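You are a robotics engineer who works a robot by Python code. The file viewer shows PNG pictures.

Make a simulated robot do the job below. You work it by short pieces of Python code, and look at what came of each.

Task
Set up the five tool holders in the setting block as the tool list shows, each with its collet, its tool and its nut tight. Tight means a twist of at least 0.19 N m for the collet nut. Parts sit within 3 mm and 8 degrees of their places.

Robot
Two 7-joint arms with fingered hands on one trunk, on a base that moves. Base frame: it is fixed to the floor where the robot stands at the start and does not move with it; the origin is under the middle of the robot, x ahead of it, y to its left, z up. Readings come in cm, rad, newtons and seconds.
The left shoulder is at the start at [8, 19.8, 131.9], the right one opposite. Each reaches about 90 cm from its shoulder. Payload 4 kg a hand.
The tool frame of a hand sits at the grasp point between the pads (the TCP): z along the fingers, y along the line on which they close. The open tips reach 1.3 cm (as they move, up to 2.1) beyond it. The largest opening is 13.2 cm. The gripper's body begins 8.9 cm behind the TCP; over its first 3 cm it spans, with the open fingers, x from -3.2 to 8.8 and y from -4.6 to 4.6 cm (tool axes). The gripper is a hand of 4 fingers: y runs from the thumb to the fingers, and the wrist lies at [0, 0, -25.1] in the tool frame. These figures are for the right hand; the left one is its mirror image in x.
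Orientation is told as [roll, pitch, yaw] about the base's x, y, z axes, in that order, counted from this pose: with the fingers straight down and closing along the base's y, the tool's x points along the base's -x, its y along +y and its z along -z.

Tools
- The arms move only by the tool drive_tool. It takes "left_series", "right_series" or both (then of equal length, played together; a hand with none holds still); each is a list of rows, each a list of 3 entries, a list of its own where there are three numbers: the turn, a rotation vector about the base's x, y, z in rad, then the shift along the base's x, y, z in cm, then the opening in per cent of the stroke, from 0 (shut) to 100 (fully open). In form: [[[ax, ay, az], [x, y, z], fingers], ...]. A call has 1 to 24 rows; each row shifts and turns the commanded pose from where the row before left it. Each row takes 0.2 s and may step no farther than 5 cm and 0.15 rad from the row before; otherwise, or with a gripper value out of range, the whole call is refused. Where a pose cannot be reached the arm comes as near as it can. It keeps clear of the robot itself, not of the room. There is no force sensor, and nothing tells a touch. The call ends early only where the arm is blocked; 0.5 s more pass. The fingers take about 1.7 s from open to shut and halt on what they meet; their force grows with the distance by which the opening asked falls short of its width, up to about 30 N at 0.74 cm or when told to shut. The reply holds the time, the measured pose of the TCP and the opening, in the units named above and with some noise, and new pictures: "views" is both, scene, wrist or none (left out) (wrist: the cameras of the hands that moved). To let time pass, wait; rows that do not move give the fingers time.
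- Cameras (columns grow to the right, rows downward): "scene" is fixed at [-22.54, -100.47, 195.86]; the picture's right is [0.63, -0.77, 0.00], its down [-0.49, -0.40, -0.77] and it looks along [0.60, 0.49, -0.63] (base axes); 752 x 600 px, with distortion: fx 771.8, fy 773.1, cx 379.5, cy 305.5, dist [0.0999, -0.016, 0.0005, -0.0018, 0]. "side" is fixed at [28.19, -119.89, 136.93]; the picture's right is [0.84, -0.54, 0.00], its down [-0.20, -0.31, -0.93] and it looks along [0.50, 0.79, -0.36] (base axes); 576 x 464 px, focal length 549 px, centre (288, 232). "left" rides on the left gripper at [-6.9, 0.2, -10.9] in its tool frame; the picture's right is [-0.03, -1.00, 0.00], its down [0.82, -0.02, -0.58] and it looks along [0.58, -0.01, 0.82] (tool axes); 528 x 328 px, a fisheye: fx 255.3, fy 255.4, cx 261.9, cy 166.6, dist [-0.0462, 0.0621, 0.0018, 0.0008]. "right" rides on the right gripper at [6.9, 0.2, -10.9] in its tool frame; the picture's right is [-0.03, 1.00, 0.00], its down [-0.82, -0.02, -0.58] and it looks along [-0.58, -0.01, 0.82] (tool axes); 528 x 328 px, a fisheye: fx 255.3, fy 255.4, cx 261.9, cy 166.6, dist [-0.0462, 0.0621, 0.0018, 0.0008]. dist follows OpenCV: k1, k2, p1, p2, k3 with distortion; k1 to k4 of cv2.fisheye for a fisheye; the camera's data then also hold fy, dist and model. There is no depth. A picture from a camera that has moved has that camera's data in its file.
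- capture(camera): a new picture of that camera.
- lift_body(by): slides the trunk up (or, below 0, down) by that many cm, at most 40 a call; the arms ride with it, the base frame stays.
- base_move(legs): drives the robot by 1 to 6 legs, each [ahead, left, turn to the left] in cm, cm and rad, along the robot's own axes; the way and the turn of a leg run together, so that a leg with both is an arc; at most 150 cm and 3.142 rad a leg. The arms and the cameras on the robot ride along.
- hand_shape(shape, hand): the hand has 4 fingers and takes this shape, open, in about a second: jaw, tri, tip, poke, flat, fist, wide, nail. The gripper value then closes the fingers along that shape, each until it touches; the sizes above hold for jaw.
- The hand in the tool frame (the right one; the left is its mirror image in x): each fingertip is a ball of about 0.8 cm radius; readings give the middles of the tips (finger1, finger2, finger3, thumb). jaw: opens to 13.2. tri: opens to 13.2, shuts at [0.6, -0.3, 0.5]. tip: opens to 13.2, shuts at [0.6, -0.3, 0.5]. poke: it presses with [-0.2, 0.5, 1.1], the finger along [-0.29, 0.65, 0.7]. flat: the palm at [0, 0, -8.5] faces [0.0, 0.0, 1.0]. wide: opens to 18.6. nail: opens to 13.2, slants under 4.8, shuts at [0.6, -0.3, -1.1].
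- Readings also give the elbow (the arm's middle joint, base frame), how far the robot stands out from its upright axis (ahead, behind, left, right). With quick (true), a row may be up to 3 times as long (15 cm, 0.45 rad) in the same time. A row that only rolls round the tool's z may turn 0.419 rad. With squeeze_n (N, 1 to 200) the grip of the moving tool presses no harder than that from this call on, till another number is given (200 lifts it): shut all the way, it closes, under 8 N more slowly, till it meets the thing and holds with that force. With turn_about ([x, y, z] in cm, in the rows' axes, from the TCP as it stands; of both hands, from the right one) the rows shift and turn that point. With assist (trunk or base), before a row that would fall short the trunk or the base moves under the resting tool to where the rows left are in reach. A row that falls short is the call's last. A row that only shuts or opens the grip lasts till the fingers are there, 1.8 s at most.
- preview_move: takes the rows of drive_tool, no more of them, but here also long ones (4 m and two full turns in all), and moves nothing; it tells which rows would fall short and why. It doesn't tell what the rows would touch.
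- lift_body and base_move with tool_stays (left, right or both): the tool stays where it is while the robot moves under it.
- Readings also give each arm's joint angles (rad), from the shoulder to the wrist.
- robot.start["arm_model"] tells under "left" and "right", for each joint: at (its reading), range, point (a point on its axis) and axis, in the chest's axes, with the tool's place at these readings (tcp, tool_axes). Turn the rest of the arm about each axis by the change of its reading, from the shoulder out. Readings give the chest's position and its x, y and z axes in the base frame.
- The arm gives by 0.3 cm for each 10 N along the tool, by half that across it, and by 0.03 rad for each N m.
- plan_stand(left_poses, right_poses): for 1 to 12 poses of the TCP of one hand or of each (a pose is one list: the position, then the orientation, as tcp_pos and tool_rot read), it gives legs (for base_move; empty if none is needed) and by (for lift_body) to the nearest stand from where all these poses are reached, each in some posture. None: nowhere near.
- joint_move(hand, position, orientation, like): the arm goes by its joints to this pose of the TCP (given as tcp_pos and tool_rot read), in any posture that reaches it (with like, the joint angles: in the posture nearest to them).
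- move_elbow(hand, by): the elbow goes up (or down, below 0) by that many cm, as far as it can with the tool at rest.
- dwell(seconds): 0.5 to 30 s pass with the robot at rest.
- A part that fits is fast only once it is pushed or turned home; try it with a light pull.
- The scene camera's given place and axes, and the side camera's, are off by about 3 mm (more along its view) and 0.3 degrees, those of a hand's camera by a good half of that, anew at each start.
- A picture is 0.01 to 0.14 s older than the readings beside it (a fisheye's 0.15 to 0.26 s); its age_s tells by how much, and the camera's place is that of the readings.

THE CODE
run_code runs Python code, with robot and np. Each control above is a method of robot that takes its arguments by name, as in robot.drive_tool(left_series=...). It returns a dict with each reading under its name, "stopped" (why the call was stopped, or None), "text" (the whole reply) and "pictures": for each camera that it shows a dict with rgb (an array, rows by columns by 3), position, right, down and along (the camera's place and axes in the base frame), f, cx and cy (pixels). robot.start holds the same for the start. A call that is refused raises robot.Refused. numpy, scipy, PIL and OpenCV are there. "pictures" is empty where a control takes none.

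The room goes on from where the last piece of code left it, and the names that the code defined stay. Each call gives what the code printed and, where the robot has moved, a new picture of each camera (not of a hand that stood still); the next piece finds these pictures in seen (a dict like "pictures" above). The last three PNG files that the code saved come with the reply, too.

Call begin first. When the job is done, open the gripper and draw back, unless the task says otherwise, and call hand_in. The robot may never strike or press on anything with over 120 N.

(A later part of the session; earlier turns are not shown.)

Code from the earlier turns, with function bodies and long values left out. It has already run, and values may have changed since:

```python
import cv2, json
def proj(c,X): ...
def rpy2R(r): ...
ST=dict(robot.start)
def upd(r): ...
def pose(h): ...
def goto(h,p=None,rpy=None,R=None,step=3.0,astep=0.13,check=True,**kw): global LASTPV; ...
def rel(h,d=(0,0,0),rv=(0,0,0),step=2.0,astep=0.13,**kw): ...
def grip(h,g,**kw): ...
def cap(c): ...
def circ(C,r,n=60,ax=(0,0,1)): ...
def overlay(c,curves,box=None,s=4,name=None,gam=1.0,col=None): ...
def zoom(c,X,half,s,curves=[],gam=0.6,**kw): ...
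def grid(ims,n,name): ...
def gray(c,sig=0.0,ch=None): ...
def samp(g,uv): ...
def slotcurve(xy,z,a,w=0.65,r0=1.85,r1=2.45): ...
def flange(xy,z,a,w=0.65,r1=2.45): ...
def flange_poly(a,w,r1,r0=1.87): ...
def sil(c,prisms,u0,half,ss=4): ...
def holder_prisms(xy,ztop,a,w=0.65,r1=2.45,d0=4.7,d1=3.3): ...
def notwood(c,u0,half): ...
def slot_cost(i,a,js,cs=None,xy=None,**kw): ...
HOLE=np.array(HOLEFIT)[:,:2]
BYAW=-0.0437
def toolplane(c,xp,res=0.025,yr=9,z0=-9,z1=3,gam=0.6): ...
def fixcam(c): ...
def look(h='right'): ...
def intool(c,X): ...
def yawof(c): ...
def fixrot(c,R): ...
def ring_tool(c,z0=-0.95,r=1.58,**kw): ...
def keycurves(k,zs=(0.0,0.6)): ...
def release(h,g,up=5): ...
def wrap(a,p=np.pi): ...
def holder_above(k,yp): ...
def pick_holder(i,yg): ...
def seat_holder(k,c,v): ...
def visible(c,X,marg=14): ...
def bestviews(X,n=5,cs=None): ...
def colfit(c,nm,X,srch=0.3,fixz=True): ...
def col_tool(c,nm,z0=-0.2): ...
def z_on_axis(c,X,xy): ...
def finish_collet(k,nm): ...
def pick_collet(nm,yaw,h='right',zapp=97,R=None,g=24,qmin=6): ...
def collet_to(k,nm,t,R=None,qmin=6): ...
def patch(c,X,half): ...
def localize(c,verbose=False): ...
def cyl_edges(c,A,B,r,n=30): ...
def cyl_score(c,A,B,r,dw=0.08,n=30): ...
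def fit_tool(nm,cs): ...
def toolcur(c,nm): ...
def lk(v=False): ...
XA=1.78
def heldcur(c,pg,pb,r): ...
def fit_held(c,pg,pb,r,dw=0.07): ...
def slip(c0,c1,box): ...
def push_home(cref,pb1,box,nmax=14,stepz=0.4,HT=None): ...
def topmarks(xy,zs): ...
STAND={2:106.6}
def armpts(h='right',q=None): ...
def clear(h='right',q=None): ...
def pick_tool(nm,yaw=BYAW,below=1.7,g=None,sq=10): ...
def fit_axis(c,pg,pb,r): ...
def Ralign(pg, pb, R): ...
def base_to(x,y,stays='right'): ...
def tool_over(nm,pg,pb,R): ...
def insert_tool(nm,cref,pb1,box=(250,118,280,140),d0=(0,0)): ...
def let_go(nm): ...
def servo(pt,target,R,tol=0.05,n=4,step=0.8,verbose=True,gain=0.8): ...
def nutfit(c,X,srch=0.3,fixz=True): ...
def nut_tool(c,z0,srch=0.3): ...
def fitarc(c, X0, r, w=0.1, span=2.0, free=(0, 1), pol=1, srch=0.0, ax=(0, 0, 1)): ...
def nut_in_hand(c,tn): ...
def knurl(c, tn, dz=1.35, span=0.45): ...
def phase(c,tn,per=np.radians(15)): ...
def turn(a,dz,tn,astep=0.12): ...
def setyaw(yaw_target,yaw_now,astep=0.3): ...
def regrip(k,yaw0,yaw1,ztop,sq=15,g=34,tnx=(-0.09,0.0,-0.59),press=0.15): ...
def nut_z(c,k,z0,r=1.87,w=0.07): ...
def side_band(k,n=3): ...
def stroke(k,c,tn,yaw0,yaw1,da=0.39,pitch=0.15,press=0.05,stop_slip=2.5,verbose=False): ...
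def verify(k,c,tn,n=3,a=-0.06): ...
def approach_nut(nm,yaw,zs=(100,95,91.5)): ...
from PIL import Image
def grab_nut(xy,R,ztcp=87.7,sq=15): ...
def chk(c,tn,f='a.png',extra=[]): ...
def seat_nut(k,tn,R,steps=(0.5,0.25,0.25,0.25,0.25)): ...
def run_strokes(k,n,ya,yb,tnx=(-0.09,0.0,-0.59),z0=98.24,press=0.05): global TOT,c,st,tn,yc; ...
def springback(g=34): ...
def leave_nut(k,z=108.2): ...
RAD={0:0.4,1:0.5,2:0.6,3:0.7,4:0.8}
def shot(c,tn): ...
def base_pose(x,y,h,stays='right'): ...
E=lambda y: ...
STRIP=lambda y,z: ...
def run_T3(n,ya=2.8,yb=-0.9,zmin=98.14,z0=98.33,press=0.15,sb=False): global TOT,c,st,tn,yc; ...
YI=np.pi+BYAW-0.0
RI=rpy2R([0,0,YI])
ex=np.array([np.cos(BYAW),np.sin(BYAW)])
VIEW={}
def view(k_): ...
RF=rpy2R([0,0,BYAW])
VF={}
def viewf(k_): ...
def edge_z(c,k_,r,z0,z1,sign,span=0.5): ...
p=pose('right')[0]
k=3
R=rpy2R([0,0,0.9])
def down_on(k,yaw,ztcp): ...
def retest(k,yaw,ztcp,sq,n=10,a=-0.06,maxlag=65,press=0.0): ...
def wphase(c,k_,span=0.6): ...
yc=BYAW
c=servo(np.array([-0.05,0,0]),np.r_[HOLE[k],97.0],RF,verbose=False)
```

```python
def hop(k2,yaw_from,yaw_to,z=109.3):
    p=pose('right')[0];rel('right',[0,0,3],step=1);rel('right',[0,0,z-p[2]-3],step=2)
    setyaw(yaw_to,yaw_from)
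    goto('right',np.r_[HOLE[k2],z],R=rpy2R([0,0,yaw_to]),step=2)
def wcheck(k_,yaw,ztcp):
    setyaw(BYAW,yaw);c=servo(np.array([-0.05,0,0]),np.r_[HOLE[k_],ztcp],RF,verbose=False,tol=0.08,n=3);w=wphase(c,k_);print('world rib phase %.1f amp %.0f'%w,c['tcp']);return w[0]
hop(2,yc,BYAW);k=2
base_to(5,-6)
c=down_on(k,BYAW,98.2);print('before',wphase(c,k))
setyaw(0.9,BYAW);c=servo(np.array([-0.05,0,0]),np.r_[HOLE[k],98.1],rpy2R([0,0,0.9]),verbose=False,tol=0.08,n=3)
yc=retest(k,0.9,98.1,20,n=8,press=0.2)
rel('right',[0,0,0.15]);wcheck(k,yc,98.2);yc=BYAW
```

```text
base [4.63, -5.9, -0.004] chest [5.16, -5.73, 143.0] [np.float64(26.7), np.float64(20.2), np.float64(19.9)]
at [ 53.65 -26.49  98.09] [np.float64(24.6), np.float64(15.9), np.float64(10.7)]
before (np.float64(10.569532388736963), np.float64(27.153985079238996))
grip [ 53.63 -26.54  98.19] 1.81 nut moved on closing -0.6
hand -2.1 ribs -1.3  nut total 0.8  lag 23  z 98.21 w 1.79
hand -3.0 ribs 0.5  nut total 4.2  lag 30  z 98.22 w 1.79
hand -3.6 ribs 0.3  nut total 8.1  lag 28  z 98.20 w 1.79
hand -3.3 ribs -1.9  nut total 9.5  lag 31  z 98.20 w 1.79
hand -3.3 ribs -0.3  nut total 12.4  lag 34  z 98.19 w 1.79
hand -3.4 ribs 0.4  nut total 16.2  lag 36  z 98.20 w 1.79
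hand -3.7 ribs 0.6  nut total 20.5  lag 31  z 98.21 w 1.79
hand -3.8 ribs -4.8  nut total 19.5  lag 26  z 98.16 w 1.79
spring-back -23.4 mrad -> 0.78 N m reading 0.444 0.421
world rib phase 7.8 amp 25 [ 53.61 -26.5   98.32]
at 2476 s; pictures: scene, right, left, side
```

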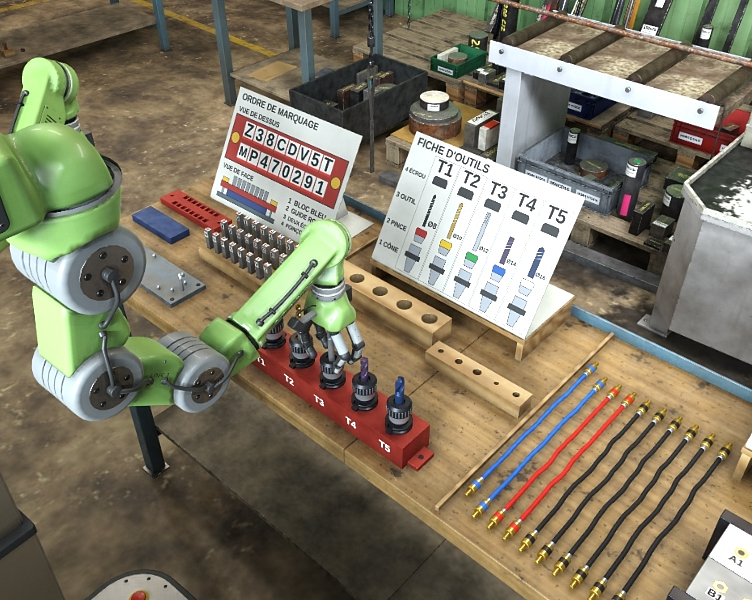

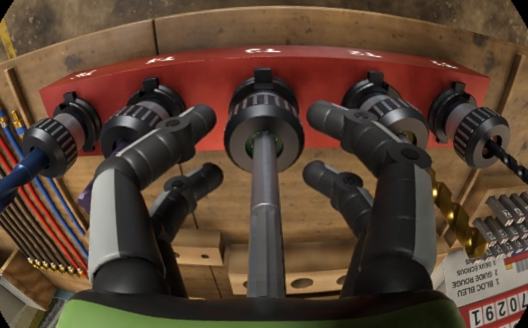

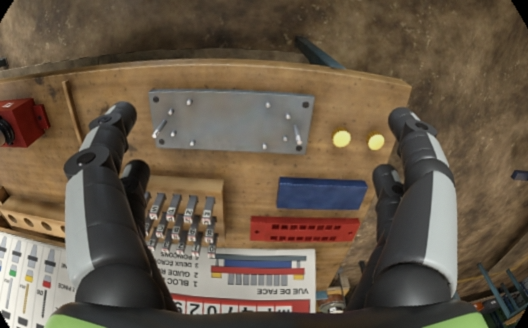

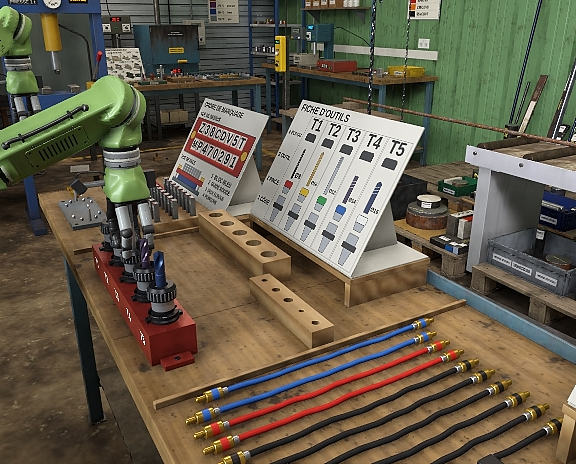

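```python
def wboth(k_,yaw,ztcp):
    out=[]
    for yt in (BYAW,YI):
        setyaw(yt,yaw);yaw=yt
        c=servo(np.array([-0.05,0,0]),np.r_[HOLE[k_],ztcp],rpy2R([0,0,yt]),verbose=False,tol=0.1,n=2);out.append(wphase(c,k_,0.5)[0])
    m=(out[0]+wrap(out[1]-out[0],15)/2)%15;print('rib phase front/back',np.round(out,1),'mean %.1f'%m);return m
m0=wboth(2,yc,98.25);yc=YI
setyaw(0.9,yc);c=servo(np.array([-0.05,0,0]),np.r_[HOLE[k],98.1],rpy2R([0,0,0.9]),verbose=False,tol=0.08,n=3)
yc=retest(k,0.9,98.1,20,n=3,a=-0.052,press=0.2)
rel('right',[0,0,0.15]);m1=wboth(2,yc,98.25);yc=YI;print('nut turned',wrap(m1-m0,15))
```

```text
rib phase front/back [7.4 8.7] mean 8.0
grip [ 53.65 -26.51  98.2 ] 1.88 nut moved on closing -0.5
hand -1.8 ribs -0.6  nut total 1.2  lag 21  z 98.21 w 1.88
hand -2.6 ribs -0.9  nut total 2.9  lag 29  z 98.18 w 1.89
hand -2.6 ribs -0.1  nut total 5.3  lag 36  z 98.21 w 1.89
spring-back -39.0 mrad -> 1.30 N m reading 0.788 0.746
rib phase front/back [3.5 4.4] mean 3.9
nut turned -4.095734192378376
at 2508 s; pictures: scene, right, side
```

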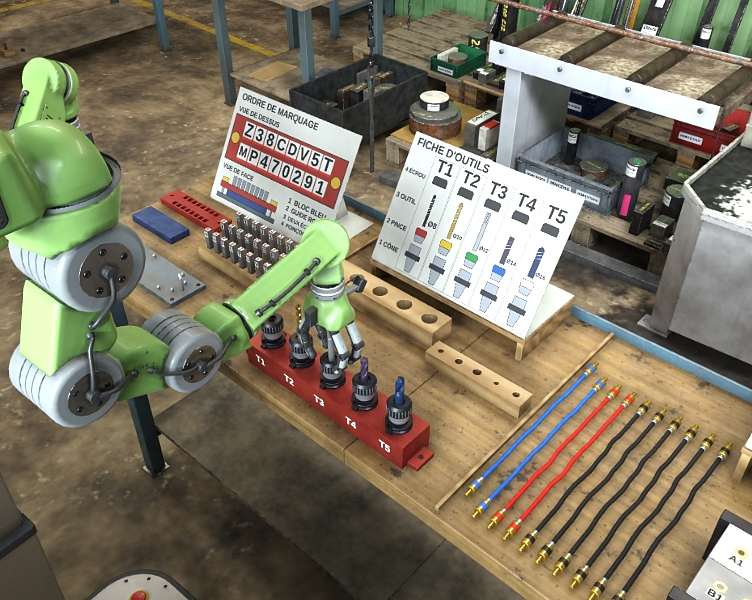

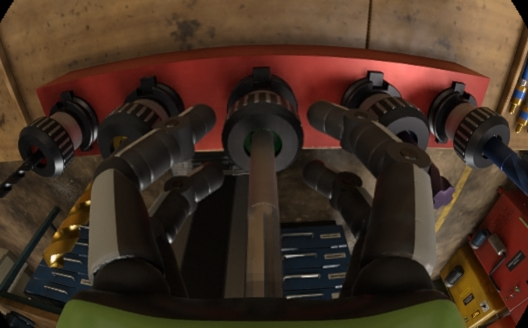

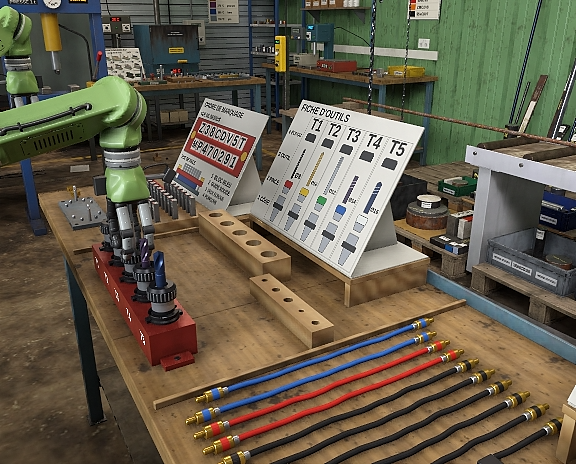

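```python
print(XA)
TOP={0:104.7,1:105.8,2:106.5,3:102.5,4:103.4}
def pull_test(k_,yaw_now,sq=6,below=1.6,steps=(0.15,0.15,0.1)):
    pt=np.array([XA,0,0.5]);R=RF
    p=pose('right')[0];grip('right',34)
    if np.linalg.norm(p[:2]-HOLE[k_])>3: hop(k_,yaw_now,BYAW)
    else:
        rel('right',[0,0,max(0,TOP[k_]-below+0.5-p[2])],step=1.2);setyaw(BYAW,yaw_now)
    grip('right',round((2*RAD[k_]+1.3)/0.132))
    c=servo(pt,np.r_[HOLE[k_],TOP[k_]-below],R,tol=0.07,n=4,verbose=False)
    grip('right',0,squeeze_n=sq);c0=lk();print('grip',c0['tcp'],ST['right_grip_width'],ST['right_fingertips'])
    cur=lambda:[circ(np.r_[HOLE[k_],97.68],1.87),circ(np.r_[HOLE[k_],92.6],2.3)]
    ims=[overlay(c0,cur(),(215,15,310,170),4,gam=0.6)];zc=0
    for s_ in steps:
        rel('right',[0,0,s_],step=0.1);zc+=s_;c=lk();print('cmd %.2f'%zc,'rose %.2f'%(c['tcp'][2]-c0['tcp'][2]),'nut bottom %.2f (was %.2f)'%(edge_z(c,k_,2.2,95.0,96.1,-1),edge_z(c0,k_,2.2,95.0,96.1,-1)),ST['right_fingertips'][0]);ims.append(overlay(c,cur(),(215,15,310,170),4,gam=0.6))
    rel('right',[0,0,-zc],step=0.1);c=lk();print('back',c['tcp'][2]-c0['tcp'][2]);ims.append(overlay(c,cur(),(215,15,310,170),4,gam=0.6))
    grid(ims,5,'a.png');return c0,c
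c0,c=pull_test(2,yc);yc=BYAW
```

```text
1.78
grip [ 55.45 -26.48 105.35] 0.33 [[1.79, 1.28, 0.48], [-1.87, 0.61, 0.36], [-1.75, -0.7, 0.35], [1.97, -1.07, 0.62]]
code135:6: RuntimeWarning: invalid value encountered in scalar divide
  return (zs[m]*dd[m]).sum()/dd[m].sum()
cmd 0.15 rose 0.11 nut bottom nan (was nan) [1.77, 1.28, 0.58]
cmd 0.30 rose 0.24 nut bottom nan (was nan) [1.77, 1.28, 0.58]
cmd 0.40 rose 0.34 nut bottom nan (was nan) [1.77, 1.28, 0.58]
back 0.04546197107966066
at 2527 s; pictures: scene, right, side, a.png
```

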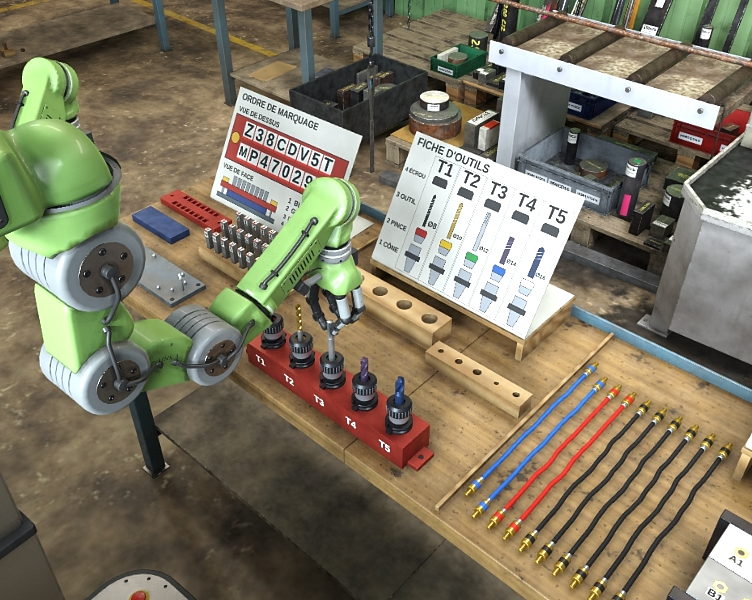

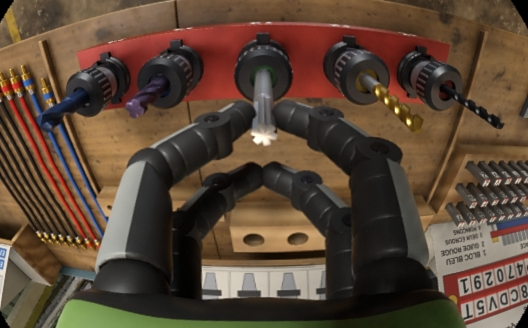

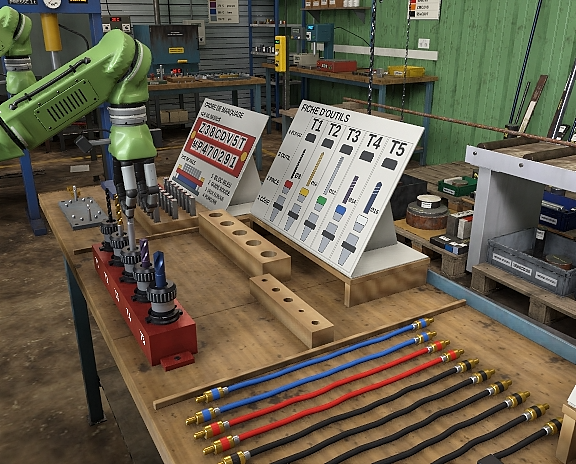

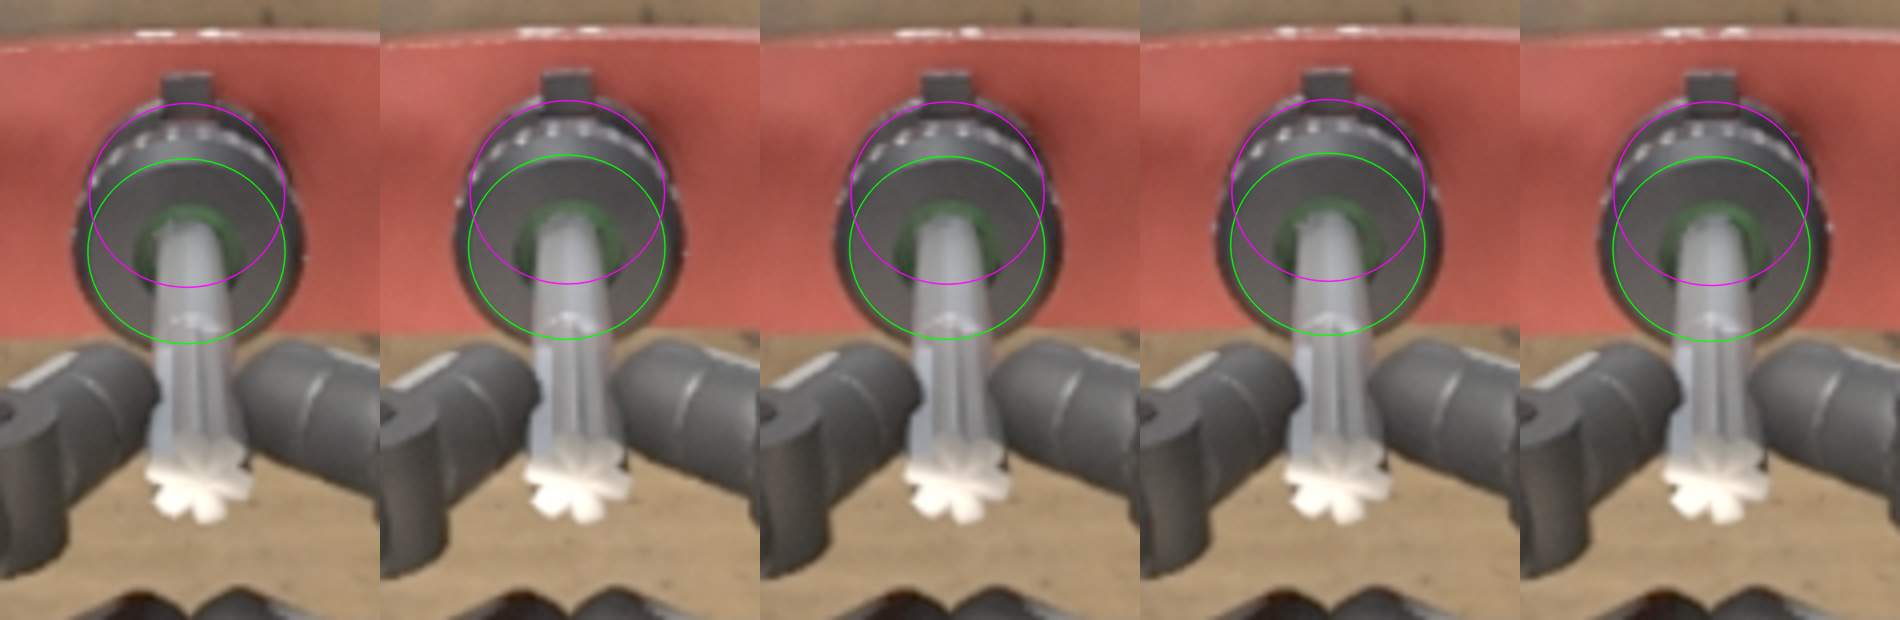

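```python
def put_back(k_,c0):
    for s_ in (0.1,0.1):
        rel('right',[0,0,-s_],step=0.1);c=lk();print('down',round(c['tcp'][2]-c0['tcp'][2],2))
    grip('right',round((2*RAD[k_]+1.3)/0.132));upd(robot.dwell(seconds=0.5))
put_back(2,c0)
rel('right',[0,0,3.9],step=1)
grip('right',round((2*RAD[3]+1.3)/0.132))
goto('right',np.r_[HOLE[3]+XA*ex,109.0],R=RF,step=2)
goto('right',np.r_[HOLE[3]+XA*ex,104.5],R=RF,step=1.5)
def pull_here(k_,sq=6,below=1.6,steps=(0.15,0.15,0.1)):
    pt=np.array([XA,0,0.5]);R=RF
    c=servo(pt,np.r_[HOLE[k_],TOP[k_]+1.3],R,tol=0.1,n=3,verbose=False)
    c=servo(pt,np.r_[HOLE[k_],TOP[k_]-below],R,tol=0.07,n=4,verbose=False)
    grip('right',0,squeeze_n=sq);c0=lk();print('grip',c0['tcp'],ST['right_grip_width'],ST['right_fingertips'])
    cur=lambda:[circ(np.r_[HOLE[k_],97.68],1.87),circ(np.r_[HOLE[k_],TOP[k_]],RAD[k_])]
    ims=[overlay(c0,cur(),(215,25,310,180),4,gam=0.6)];zc=0
    for s_ in steps:
        rel('right',[0,0,s_],step=0.1);zc+=s_;c=lk();print('cmd %.2f'%zc,'rose %.2f'%(c['tcp'][2]-c0['tcp'][2]),ST['right_fingertips'][0]);ims.append(overlay(c,cur(),(215,25,310,180),4,gam=0.6))
    rel('right',[0,0,-zc],step=0.1);c=lk();print('back',c['tcp'][2]-c0['tcp'][2]);ims.append(overlay(c,cur(),(215,25,310,180),4,gam=0.6))
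    grid(ims,5,'a.png');return c0,c
c0,c=pull_here(3)
```

```text
down -0.02
down -0.04
grip [ 55.13 -34.86 101.32] 0.69 [[1.8, 1.25, 0.5], [-1.82, 0.62, 0.51], [-1.81, -0.5, 0.52], [1.88, -1.25, 0.46]]
cmd 0.15 rose 0.14 [1.8, 1.25, 0.5]
cmd 0.30 rose 0.31 [1.8, 1.25, 0.5]
cmd 0.40 rose 0.51 [1.8, 1.25, 0.5]
back -0.021842158580128057
at 2545 s; pictures: scene, right, side, a.png
```

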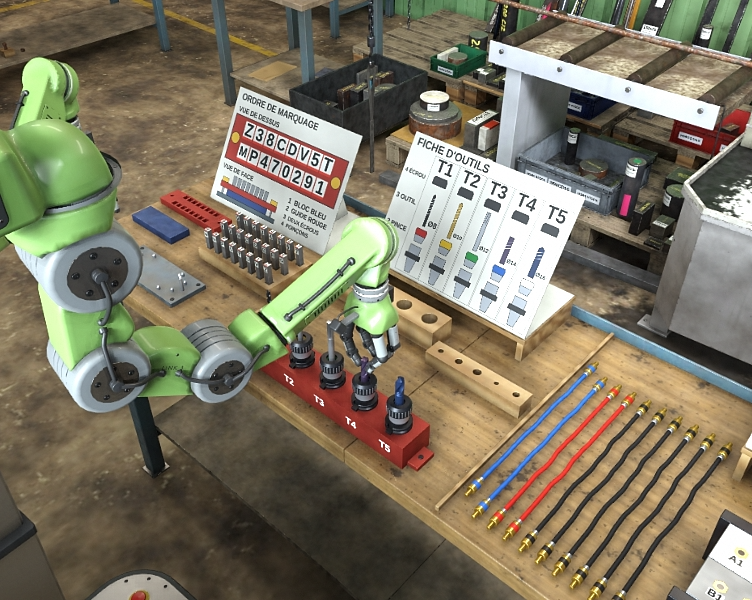

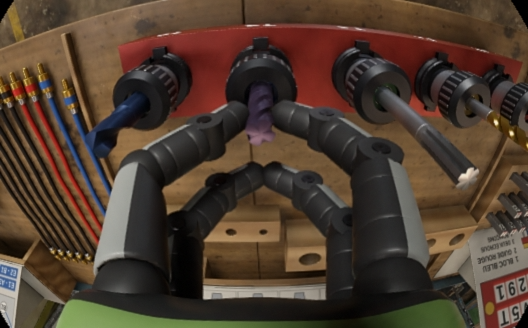

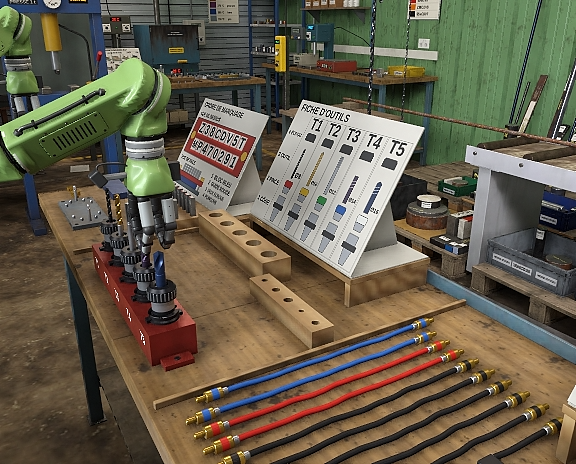

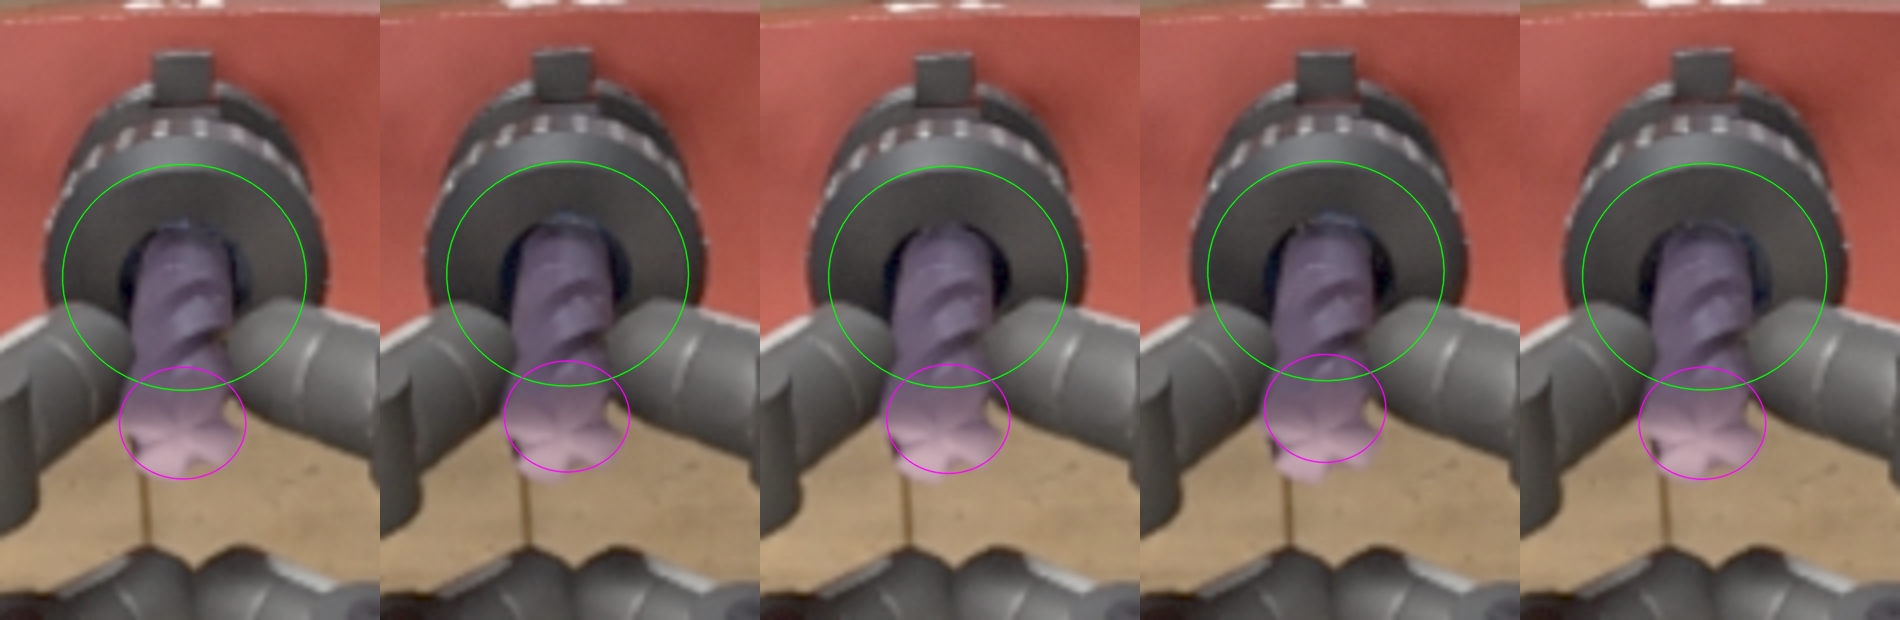

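```python
def sidecrop(k_):
    im=np.mean([cap('side')['rgb'].astype(float) for _ in range(3)],0);s=cap('side');u=proj(s,np.r_[HOLE[k_],97])
    a=im[int(u[1]-45):int(u[1]+35),int(u[0]-25):int(u[0]+25)];a=(255*(a/255)**0.7).astype(np.uint8)
    a=cv2.resize(a,None,fx=10,fy=10,interpolation=cv2.INTER_CUBIC);a[::50,:25]=(0,255,0);a[::50,-25:]=(0,255,0);return a
ims=[sidecrop(3)]
rel('right',[0,0,0.6],step=0.12);c=lk();print('rose',c['tcp'][2]-c0['tcp'][2]);ims.append(sidecrop(3))
rel('right',[0,0,-0.6],step=0.12);c=lk();print('back',c['tcp'][2]-c0['tcp'][2]);ims.append(sidecrop(3))
Image.fromarray(np.hstack(ims)).save('a.png')
```

```text
rose 0.7370807069080598
back -0.03230368172962983
at 2549 s; pictures: scene, side, a.png
```

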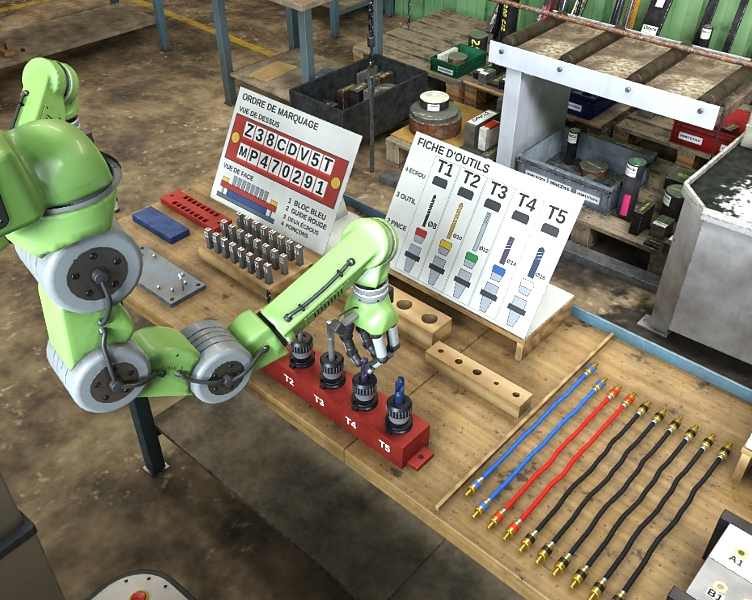

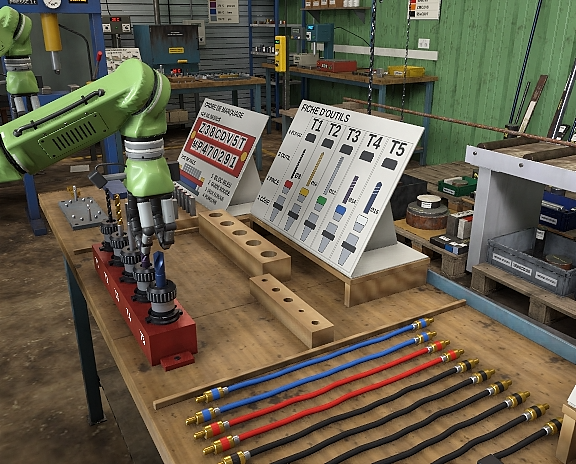

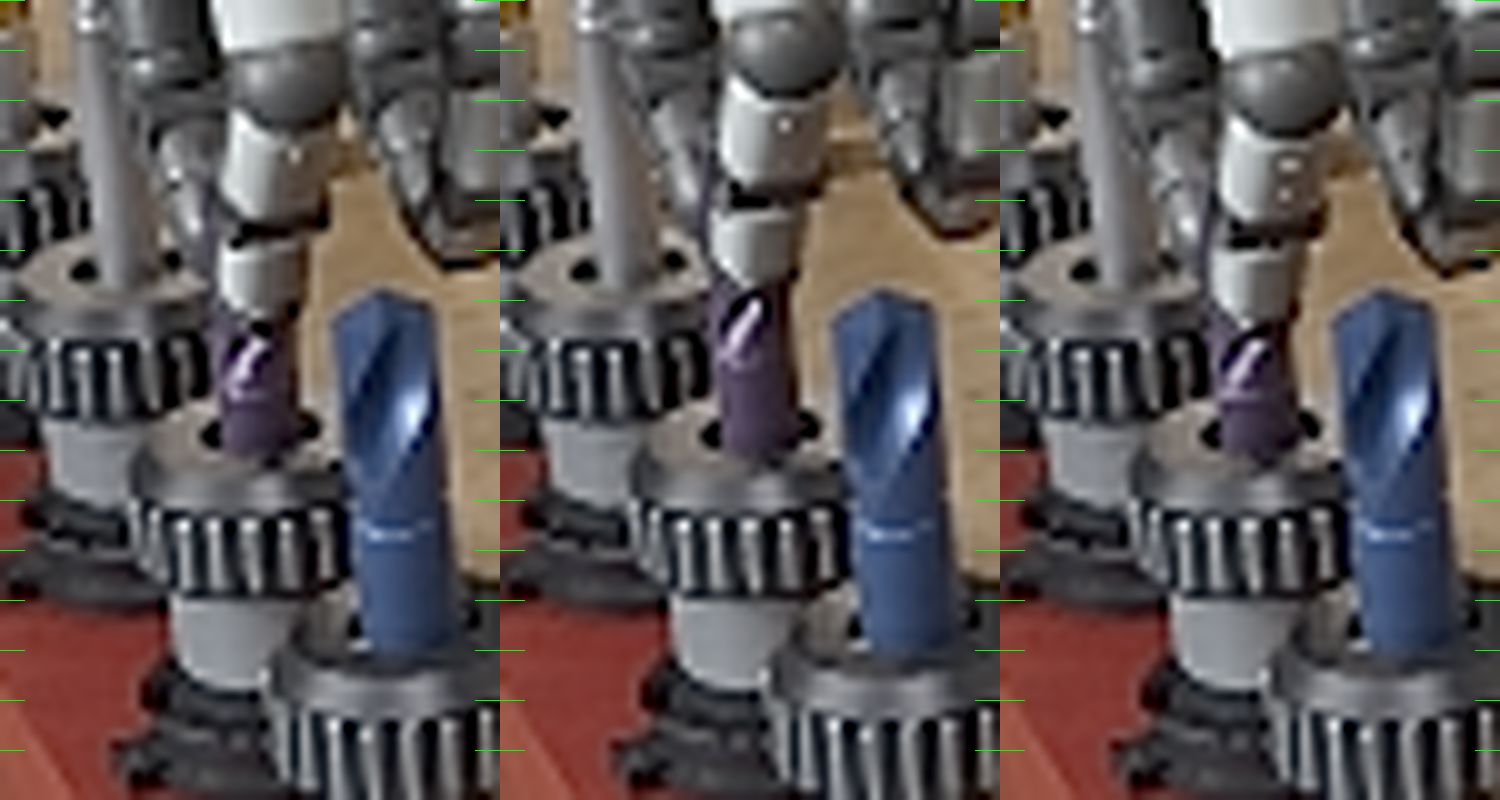

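```python
put_back(3,c0)
rel('right',[0,0,4],step=1);p=pose('right')[0];goto('right',[p[0],p[1],109],R=RF,step=2)
goto('right',np.r_[HOLE[3]+10*ex,109],R=RF,step=2);grip('right',100)
setyaw(YI,BYAW)
OLD=dict(VIEW);goto('right',np.r_[HOLE[2]+10*ex,108],R=RI,step=2)
view(2);view(3)
def unwrap(cs,k_,r=2.3,z0=91.4,z1=98,span=0.9):
    out=0
    for c in cs:
        d=c['position'][:2]-HOLE[k_];t=BYAW+(0 if d@ex>0 else np.pi)+np.linspace(-span,span,420);zs=np.linspace(z1,z0,660);T_,Z=np.meshgrid(t,zs)
        P=np.c_[HOLE[k_][0]+r*np.cos(T_.ravel()),HOLE[k_][1]+r*np.sin(T_.ravel()),Z.ravel()]
        uv=proj(c,P).astype(np.float32).reshape(T_.shape+(2,));out=out+cv2.remap(c['rgb'],uv[...,0],uv[...,1],cv2.INTER_CUBIC).astype(float)
    im=(255*np.clip(out/len(cs)/160,0,1)**0.55).astype(np.uint8);im[::12,210]=(0,255,0);return im
Image.fromarray(np.hstack([unwrap(OLD[2],2),unwrap(VIEW[2],2),unwrap(OLD[3],3),unwrap(VIEW[3],3)])).save('a.png')
print([round(wphase(V[k_][0],k_)[0],1) for k_ in (2,3) for V in (OLD,VIEW)])
```

```text
down -0.08
down -0.1
2 [ 0.05 -0.24 -0.09] 105 [np.float64(20.0), np.float64(12.2), np.float64(10.7)]
3 [ 0.14 -0.15  0.1 ] 104 [np.float64(19.9), np.float64(12.8), np.float64(12.1)]
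[np.float64(11.8), np.float64(4.2), np.float64(4.6), np.float64(4.8)]
at 2570 s; pictures: scene, right, side, a.png
```

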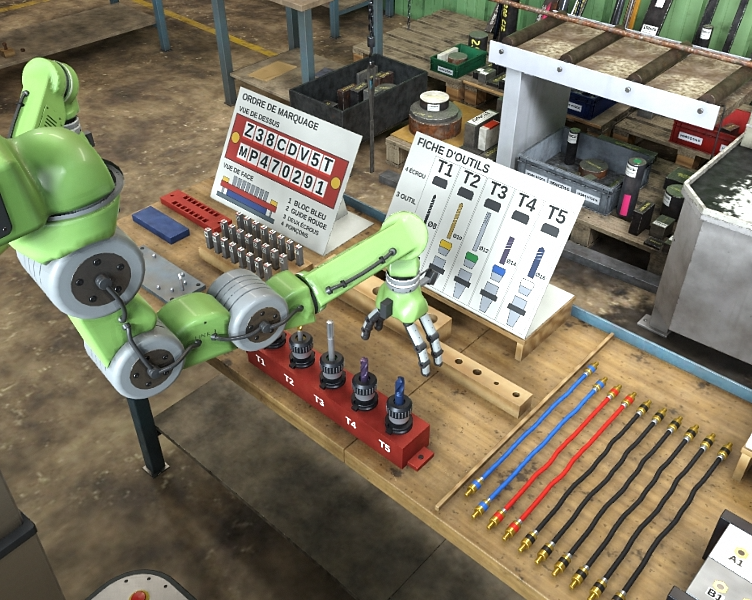

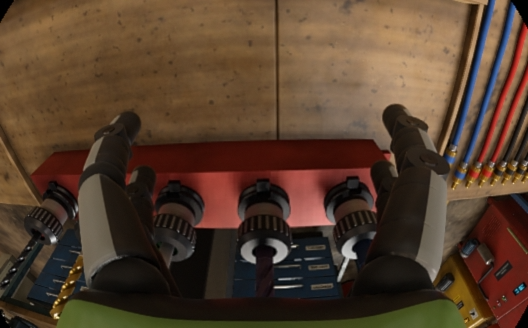

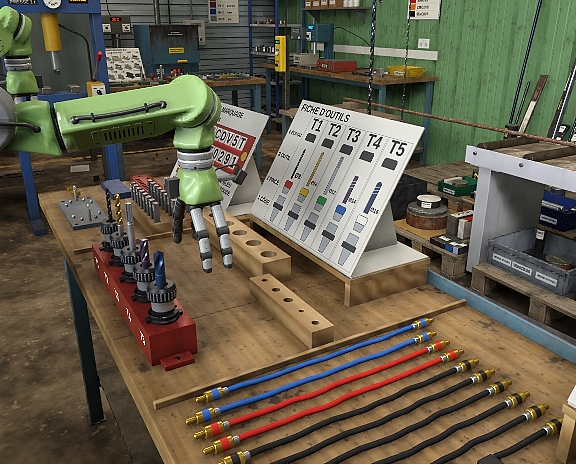

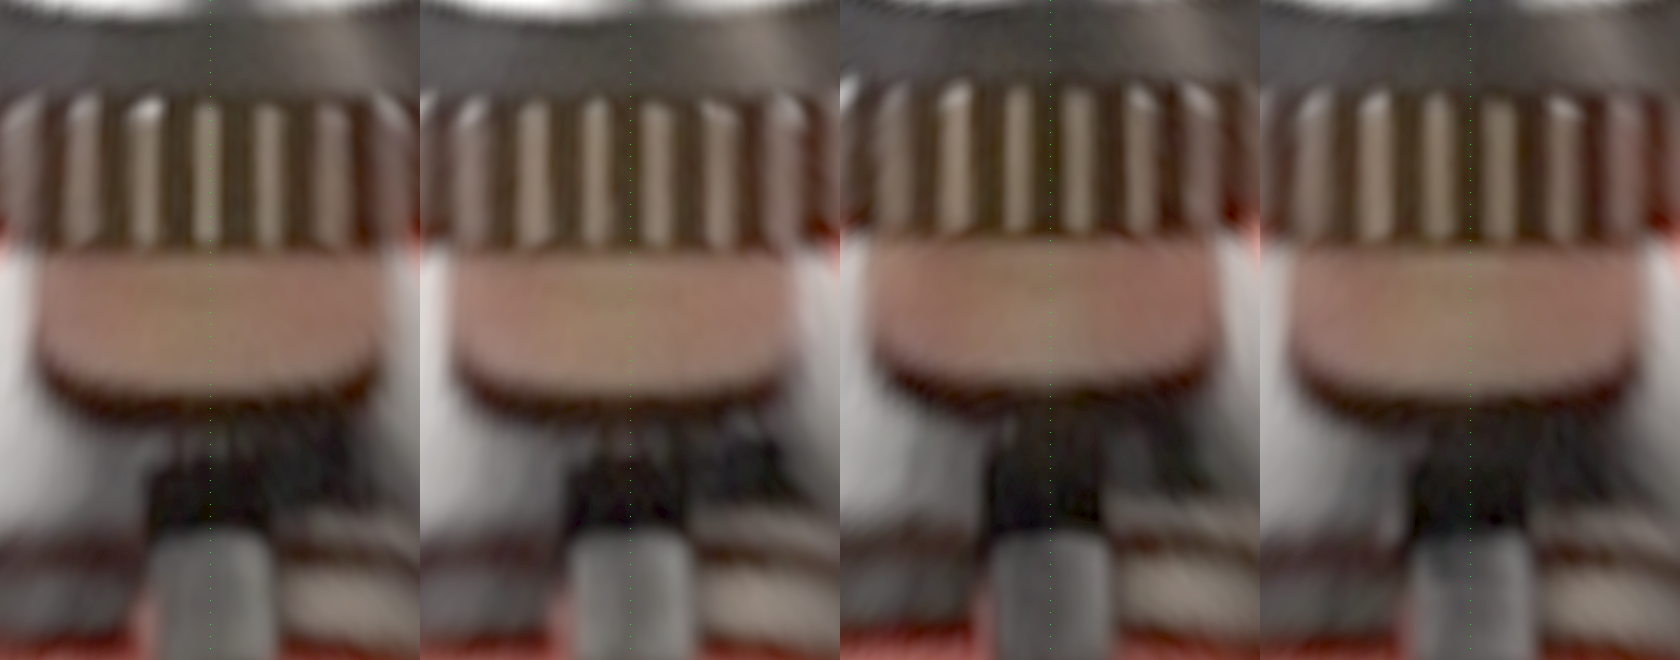

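```python
p=pose('right')[0];goto('right',[p[0],p[1],109.4],R=RI,step=2);grip('right',34)
setyaw(BYAW,YI);goto('right',np.r_[HOLE[1]+10*ex,109.3],R=RF,step=2)
base_to(5,3)
k=1;goto('right',np.r_[HOLE[k],109.0],R=RF,step=1.5)
c=down_on(k,BYAW,98.2);yc=BYAW
def firm(k_,zt=98.1,sq=20,n=3,a=-0.06,press=0.2,zl=98.2):
    global yc
    c=servo(np.array([-0.05,0,0]),np.r_[HOLE[k_],zl],RF,verbose=False,tol=0.1,n=2);m0=wphase(c,k_,0.5)[0]
    setyaw(0.7,yc);c=servo(np.array([-0.05,0,0]),np.r_[HOLE[k_],zt],rpy2R([0,0,0.7]),verbose=False,tol=0.08,n=3)
    yc=retest(k_,0.7,zt,sq,n=n,a=a,press=press)
    setyaw(BYAW,yc);yc=BYAW
    c=servo(np.array([-0.05,0,0]),np.r_[HOLE[k_],zl],RF,verbose=False,tol=0.1,n=2);m1=wphase(c,k_,0.5)[0]
    print('==> rib phase %.1f -> %.1f, nut turned %.1f'%(m0,m1,-((m0-m1+2)%15-2)))
for _ in range(3): firm(k)
```

```text
base [5.53, 2.91, 0.002] chest [5.68, 3.22, 142.98] [np.float64(18.5), np.float64(14.5), np.float64(15.5)]
at [ 53.96 -18.07  98.22] [np.float64(24.1), np.float64(15.6), np.float64(11.2)]
grip [ 53.97 -17.98  98.3 ] 1.97 nut moved on closing 0.5
hand -2.1 ribs 0.1  nut total 2.2  lag 24  z 98.30 w 1.97
hand -3.3 ribs -0.8  nut total 4.7  lag 26  z 98.30 w 1.97
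hand -3.0 ribs -0.2  nut total 7.6  lag 34  z 98.30 w 1.97
spring-back -28.1 mrad -> 0.94 N m reading 0.547 0.52
==> rib phase 9.3 -> 2.0, nut turned -7.3
grip [ 53.97 -18.    98.19] 2.11 nut moved on closing 0.5
hand -2.1 ribs -1.3  nut total 0.8  lag 23  z 98.18 w 2.11
hand -3.2 ribs -2.1  nut total 1.9  lag 28  z 98.16 w 2.15
hand -3.2 ribs -3.4  nut total 1.7  lag 32  z 98.15 w 2.16
spring-back -24.3 mrad -> 0.81 N m reading 0.547 0.524
==> rib phase 1.9 -> 1.4, nut turned -0.5
grip [ 53.9  -18.06  98.15] 2.07 nut moved on closing 0.3
hand -2.8 ribs -2.9  nut total -0.2  lag 12  z 98.12 w 2.05
hand -2.8 ribs -1.1  nut total 1.6  lag 22  z 98.13 w 2.06
hand -3.0 ribs -2.2  nut total 2.4  lag 29  z 98.11 w 2.06
spring-back -27.6 mrad -> 0.92 N m reading 0.549 0.521
==> rib phase 1.2 -> 0.7, nut turned -0.5
at 2642 s; pictures: scene, right, left, side
```

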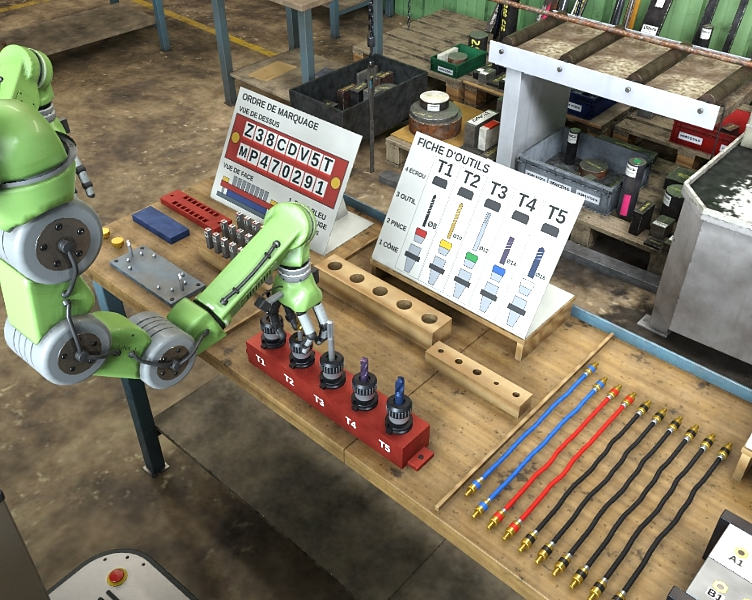

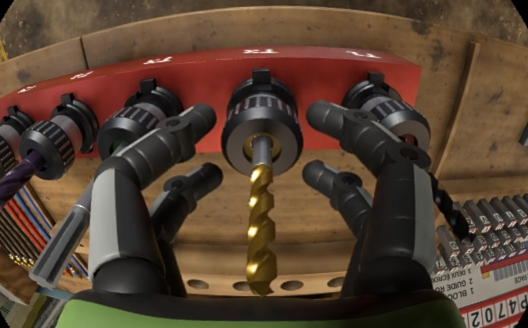

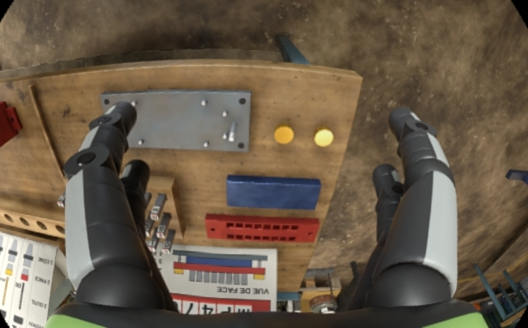

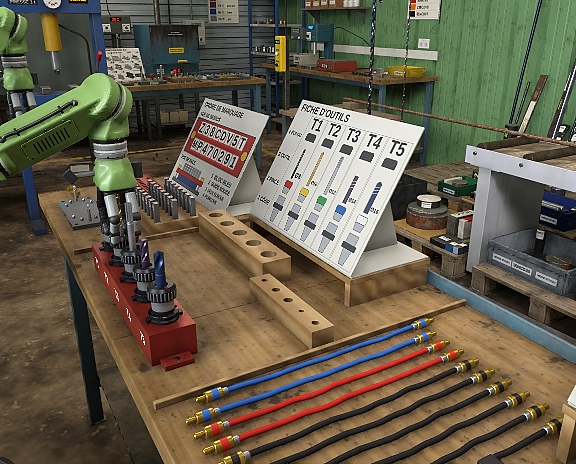

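```python
hop(0,yc,BYAW,z=109.0);k=0
base_to(5,10)
c=down_on(k,BYAW,98.2);yc=BYAW
for _ in range(3): firm(k,zt=98.2)
```

```text
base [4.9, 10.4, 0.001] chest [4.96, 10.48, 143.24] [np.float64(28.0), np.float64(21.7), np.float64(21.6)]
at [54.37 -9.66 98.15] [np.float64(25.9), np.float64(17.4), np.float64(12.9)]
grip [54.31 -9.76 98.31] 1.29 nut moved on closing 0.7
hand -2.0 ribs -2.6  nut total -0.5  lag 24  z 98.31 w 1.27
hand -2.8 ribs -1.8  nut total 0.5  lag 35  z 98.31 w 1.26
hand -2.6 ribs -2.7  nut total 0.4  lag 49  z 98.30 w 1.27
spring-back -46.9 mrad -> 1.56 N m reading 0.566 0.518
==> rib phase 4.7 -> 5.2, nut turned 0.5
grip [54.4  -9.87 98.19] 1.45 nut moved on closing 0.8
hand -2.4 ribs -2.0  nut total 0.4  lag 19  z 98.19 w 1.41
hand -2.5 ribs -2.0  nut total 0.9  lag 35  z 98.18 w 1.33
hand -2.8 ribs -2.1  nut total 1.7  lag 46  z 98.23 w 1.17
spring-back -42.6 mrad -> 1.42 N m reading 0.563 0.518
==> rib phase 4.8 -> 5.2, nut turned 0.4
grip [54.33 -9.8  98.33] 1.32 nut moved on closing 1.2
hand -2.1 ribs -2.4  nut total -0.3  lag 23  z 98.31 w 1.19
hand -2.7 ribs -2.0  nut total 0.4  lag 37  z 98.25 w 1.18
hand -2.6 ribs -1.7  nut total 1.3  lag 50  z 98.31 w 1.16
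spring-back -45.4 mrad -> 1.51 N m reading 0.566 0.521
==> rib phase 5.3 -> 5.5, nut turned 0.1
at 2710 s; pictures: scene, right, left, side
```

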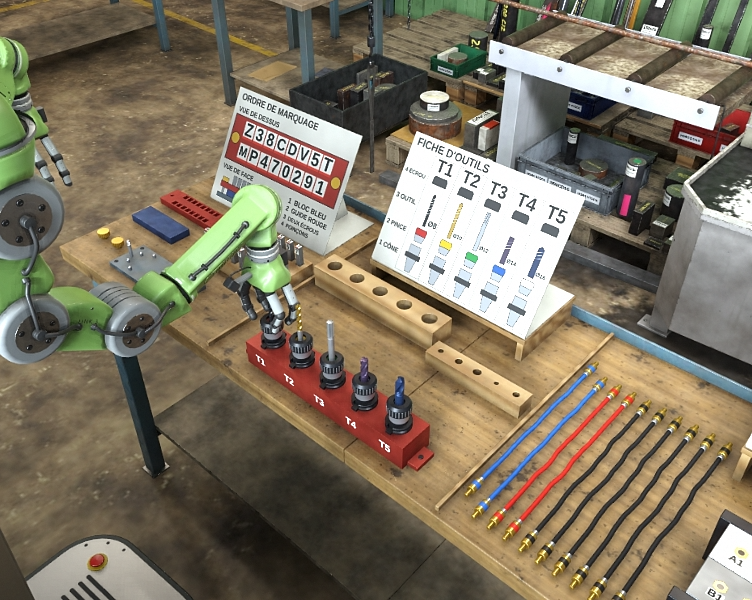

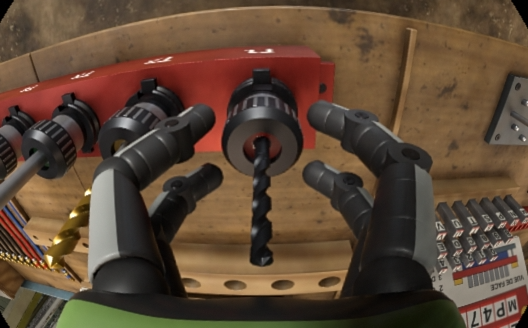

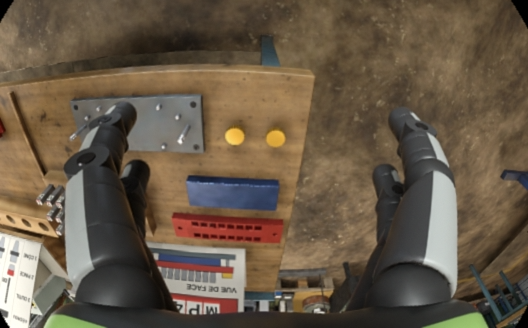

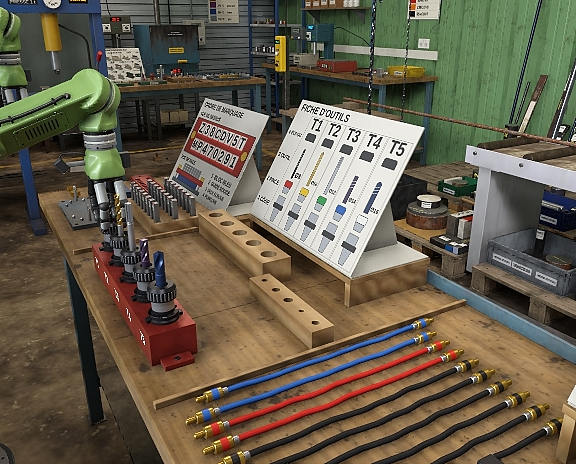

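```python
hop(1,yc,-2.3,z=109.0);k=1;yc=-2.3
base_to(5,3)
c=down_on(k,yc,98.15)
def fine(k_,y0,y1,da,zt,pitch=0.15,maxlag=60,stop_slip=None,show_=True):
    # turn in steps, logging the wrist lag (reading) and the ribs' slip
    c=lk();tn=intool(c,np.r_[HOLE[k_],zt]);ph0=phase(c,tn)[0];r0=ST['right_tool_rot'][2];n=int(np.ceil(abs(y1-y0)/da-1e-6));a=(y1-y0)/n;L=[];y=y0
    for i_ in range(n):
        turn(a,a*pitch/2/np.pi,tn);y+=a;c=lk();t_=intool(c,np.r_[HOLE[k_],zt+(y-y0)*pitch/2/np.pi]);ph=phase(c,t_)[0];dp=wrap(ph-ph0,15);ph0=ph
        lag=wrap(ST['right_tool_rot'][2]-r0-(y-y0),2*np.pi)*1000;L.append((lag,dp,c['tcp'][2],ST['right_grip_width']))
        if abs(lag)>maxlag or ST.get('stopped') or (stop_slip and abs(dp)>stop_slip and abs(lag)>12): break
    L=np.array(L);print('yaw %.2f->%.2f'%(y0,y),'lag',L[:,0].round().astype(int).tolist(),'dph',L[:,1].round(1).tolist(),'z',L[[0,-1],2],'w',L[[0,-1],3]);return y,L
grip('right',0,squeeze_n=20);rel('right',[0,0,-0.15])
yc,L=fine(k,yc,yc+0.8,0.1,97.65)
yc,L=fine(k,yc,0.9,0.2,97.67)
```

```text
base [4.85, 3.08, -0.002] chest [5.11, 3.08, 143.23] [np.float64(26.8), np.float64(20.5), np.float64(20.4)]
at [ 54.05 -18.05  98.25] [np.float64(24.6), np.float64(16.0), np.float64(11.4)]
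yaw -2.30->-1.50 lag [-9, -22, -25, -24, -21, -13, -21, -11] dph [2.4, 3.7, 0.9, -0.0, -0.1, -0.4, 0.6, 0.2] z [98.26 98.25] w [1.98 1.87]
yaw -1.50->0.90 lag [1, 6, 6, 7, 9, 5, 13, 13, 8, 8, 7, 6] dph [0.3, -0.9, 0.1, 0.3, 0.8, 1.3, -0.6, 0.9, -1.2, -0.3, 0.5, -0.3] z [98.23 98.34] w [1.87 1.88]
at 2760 s; pictures: scene, right, left, side
```

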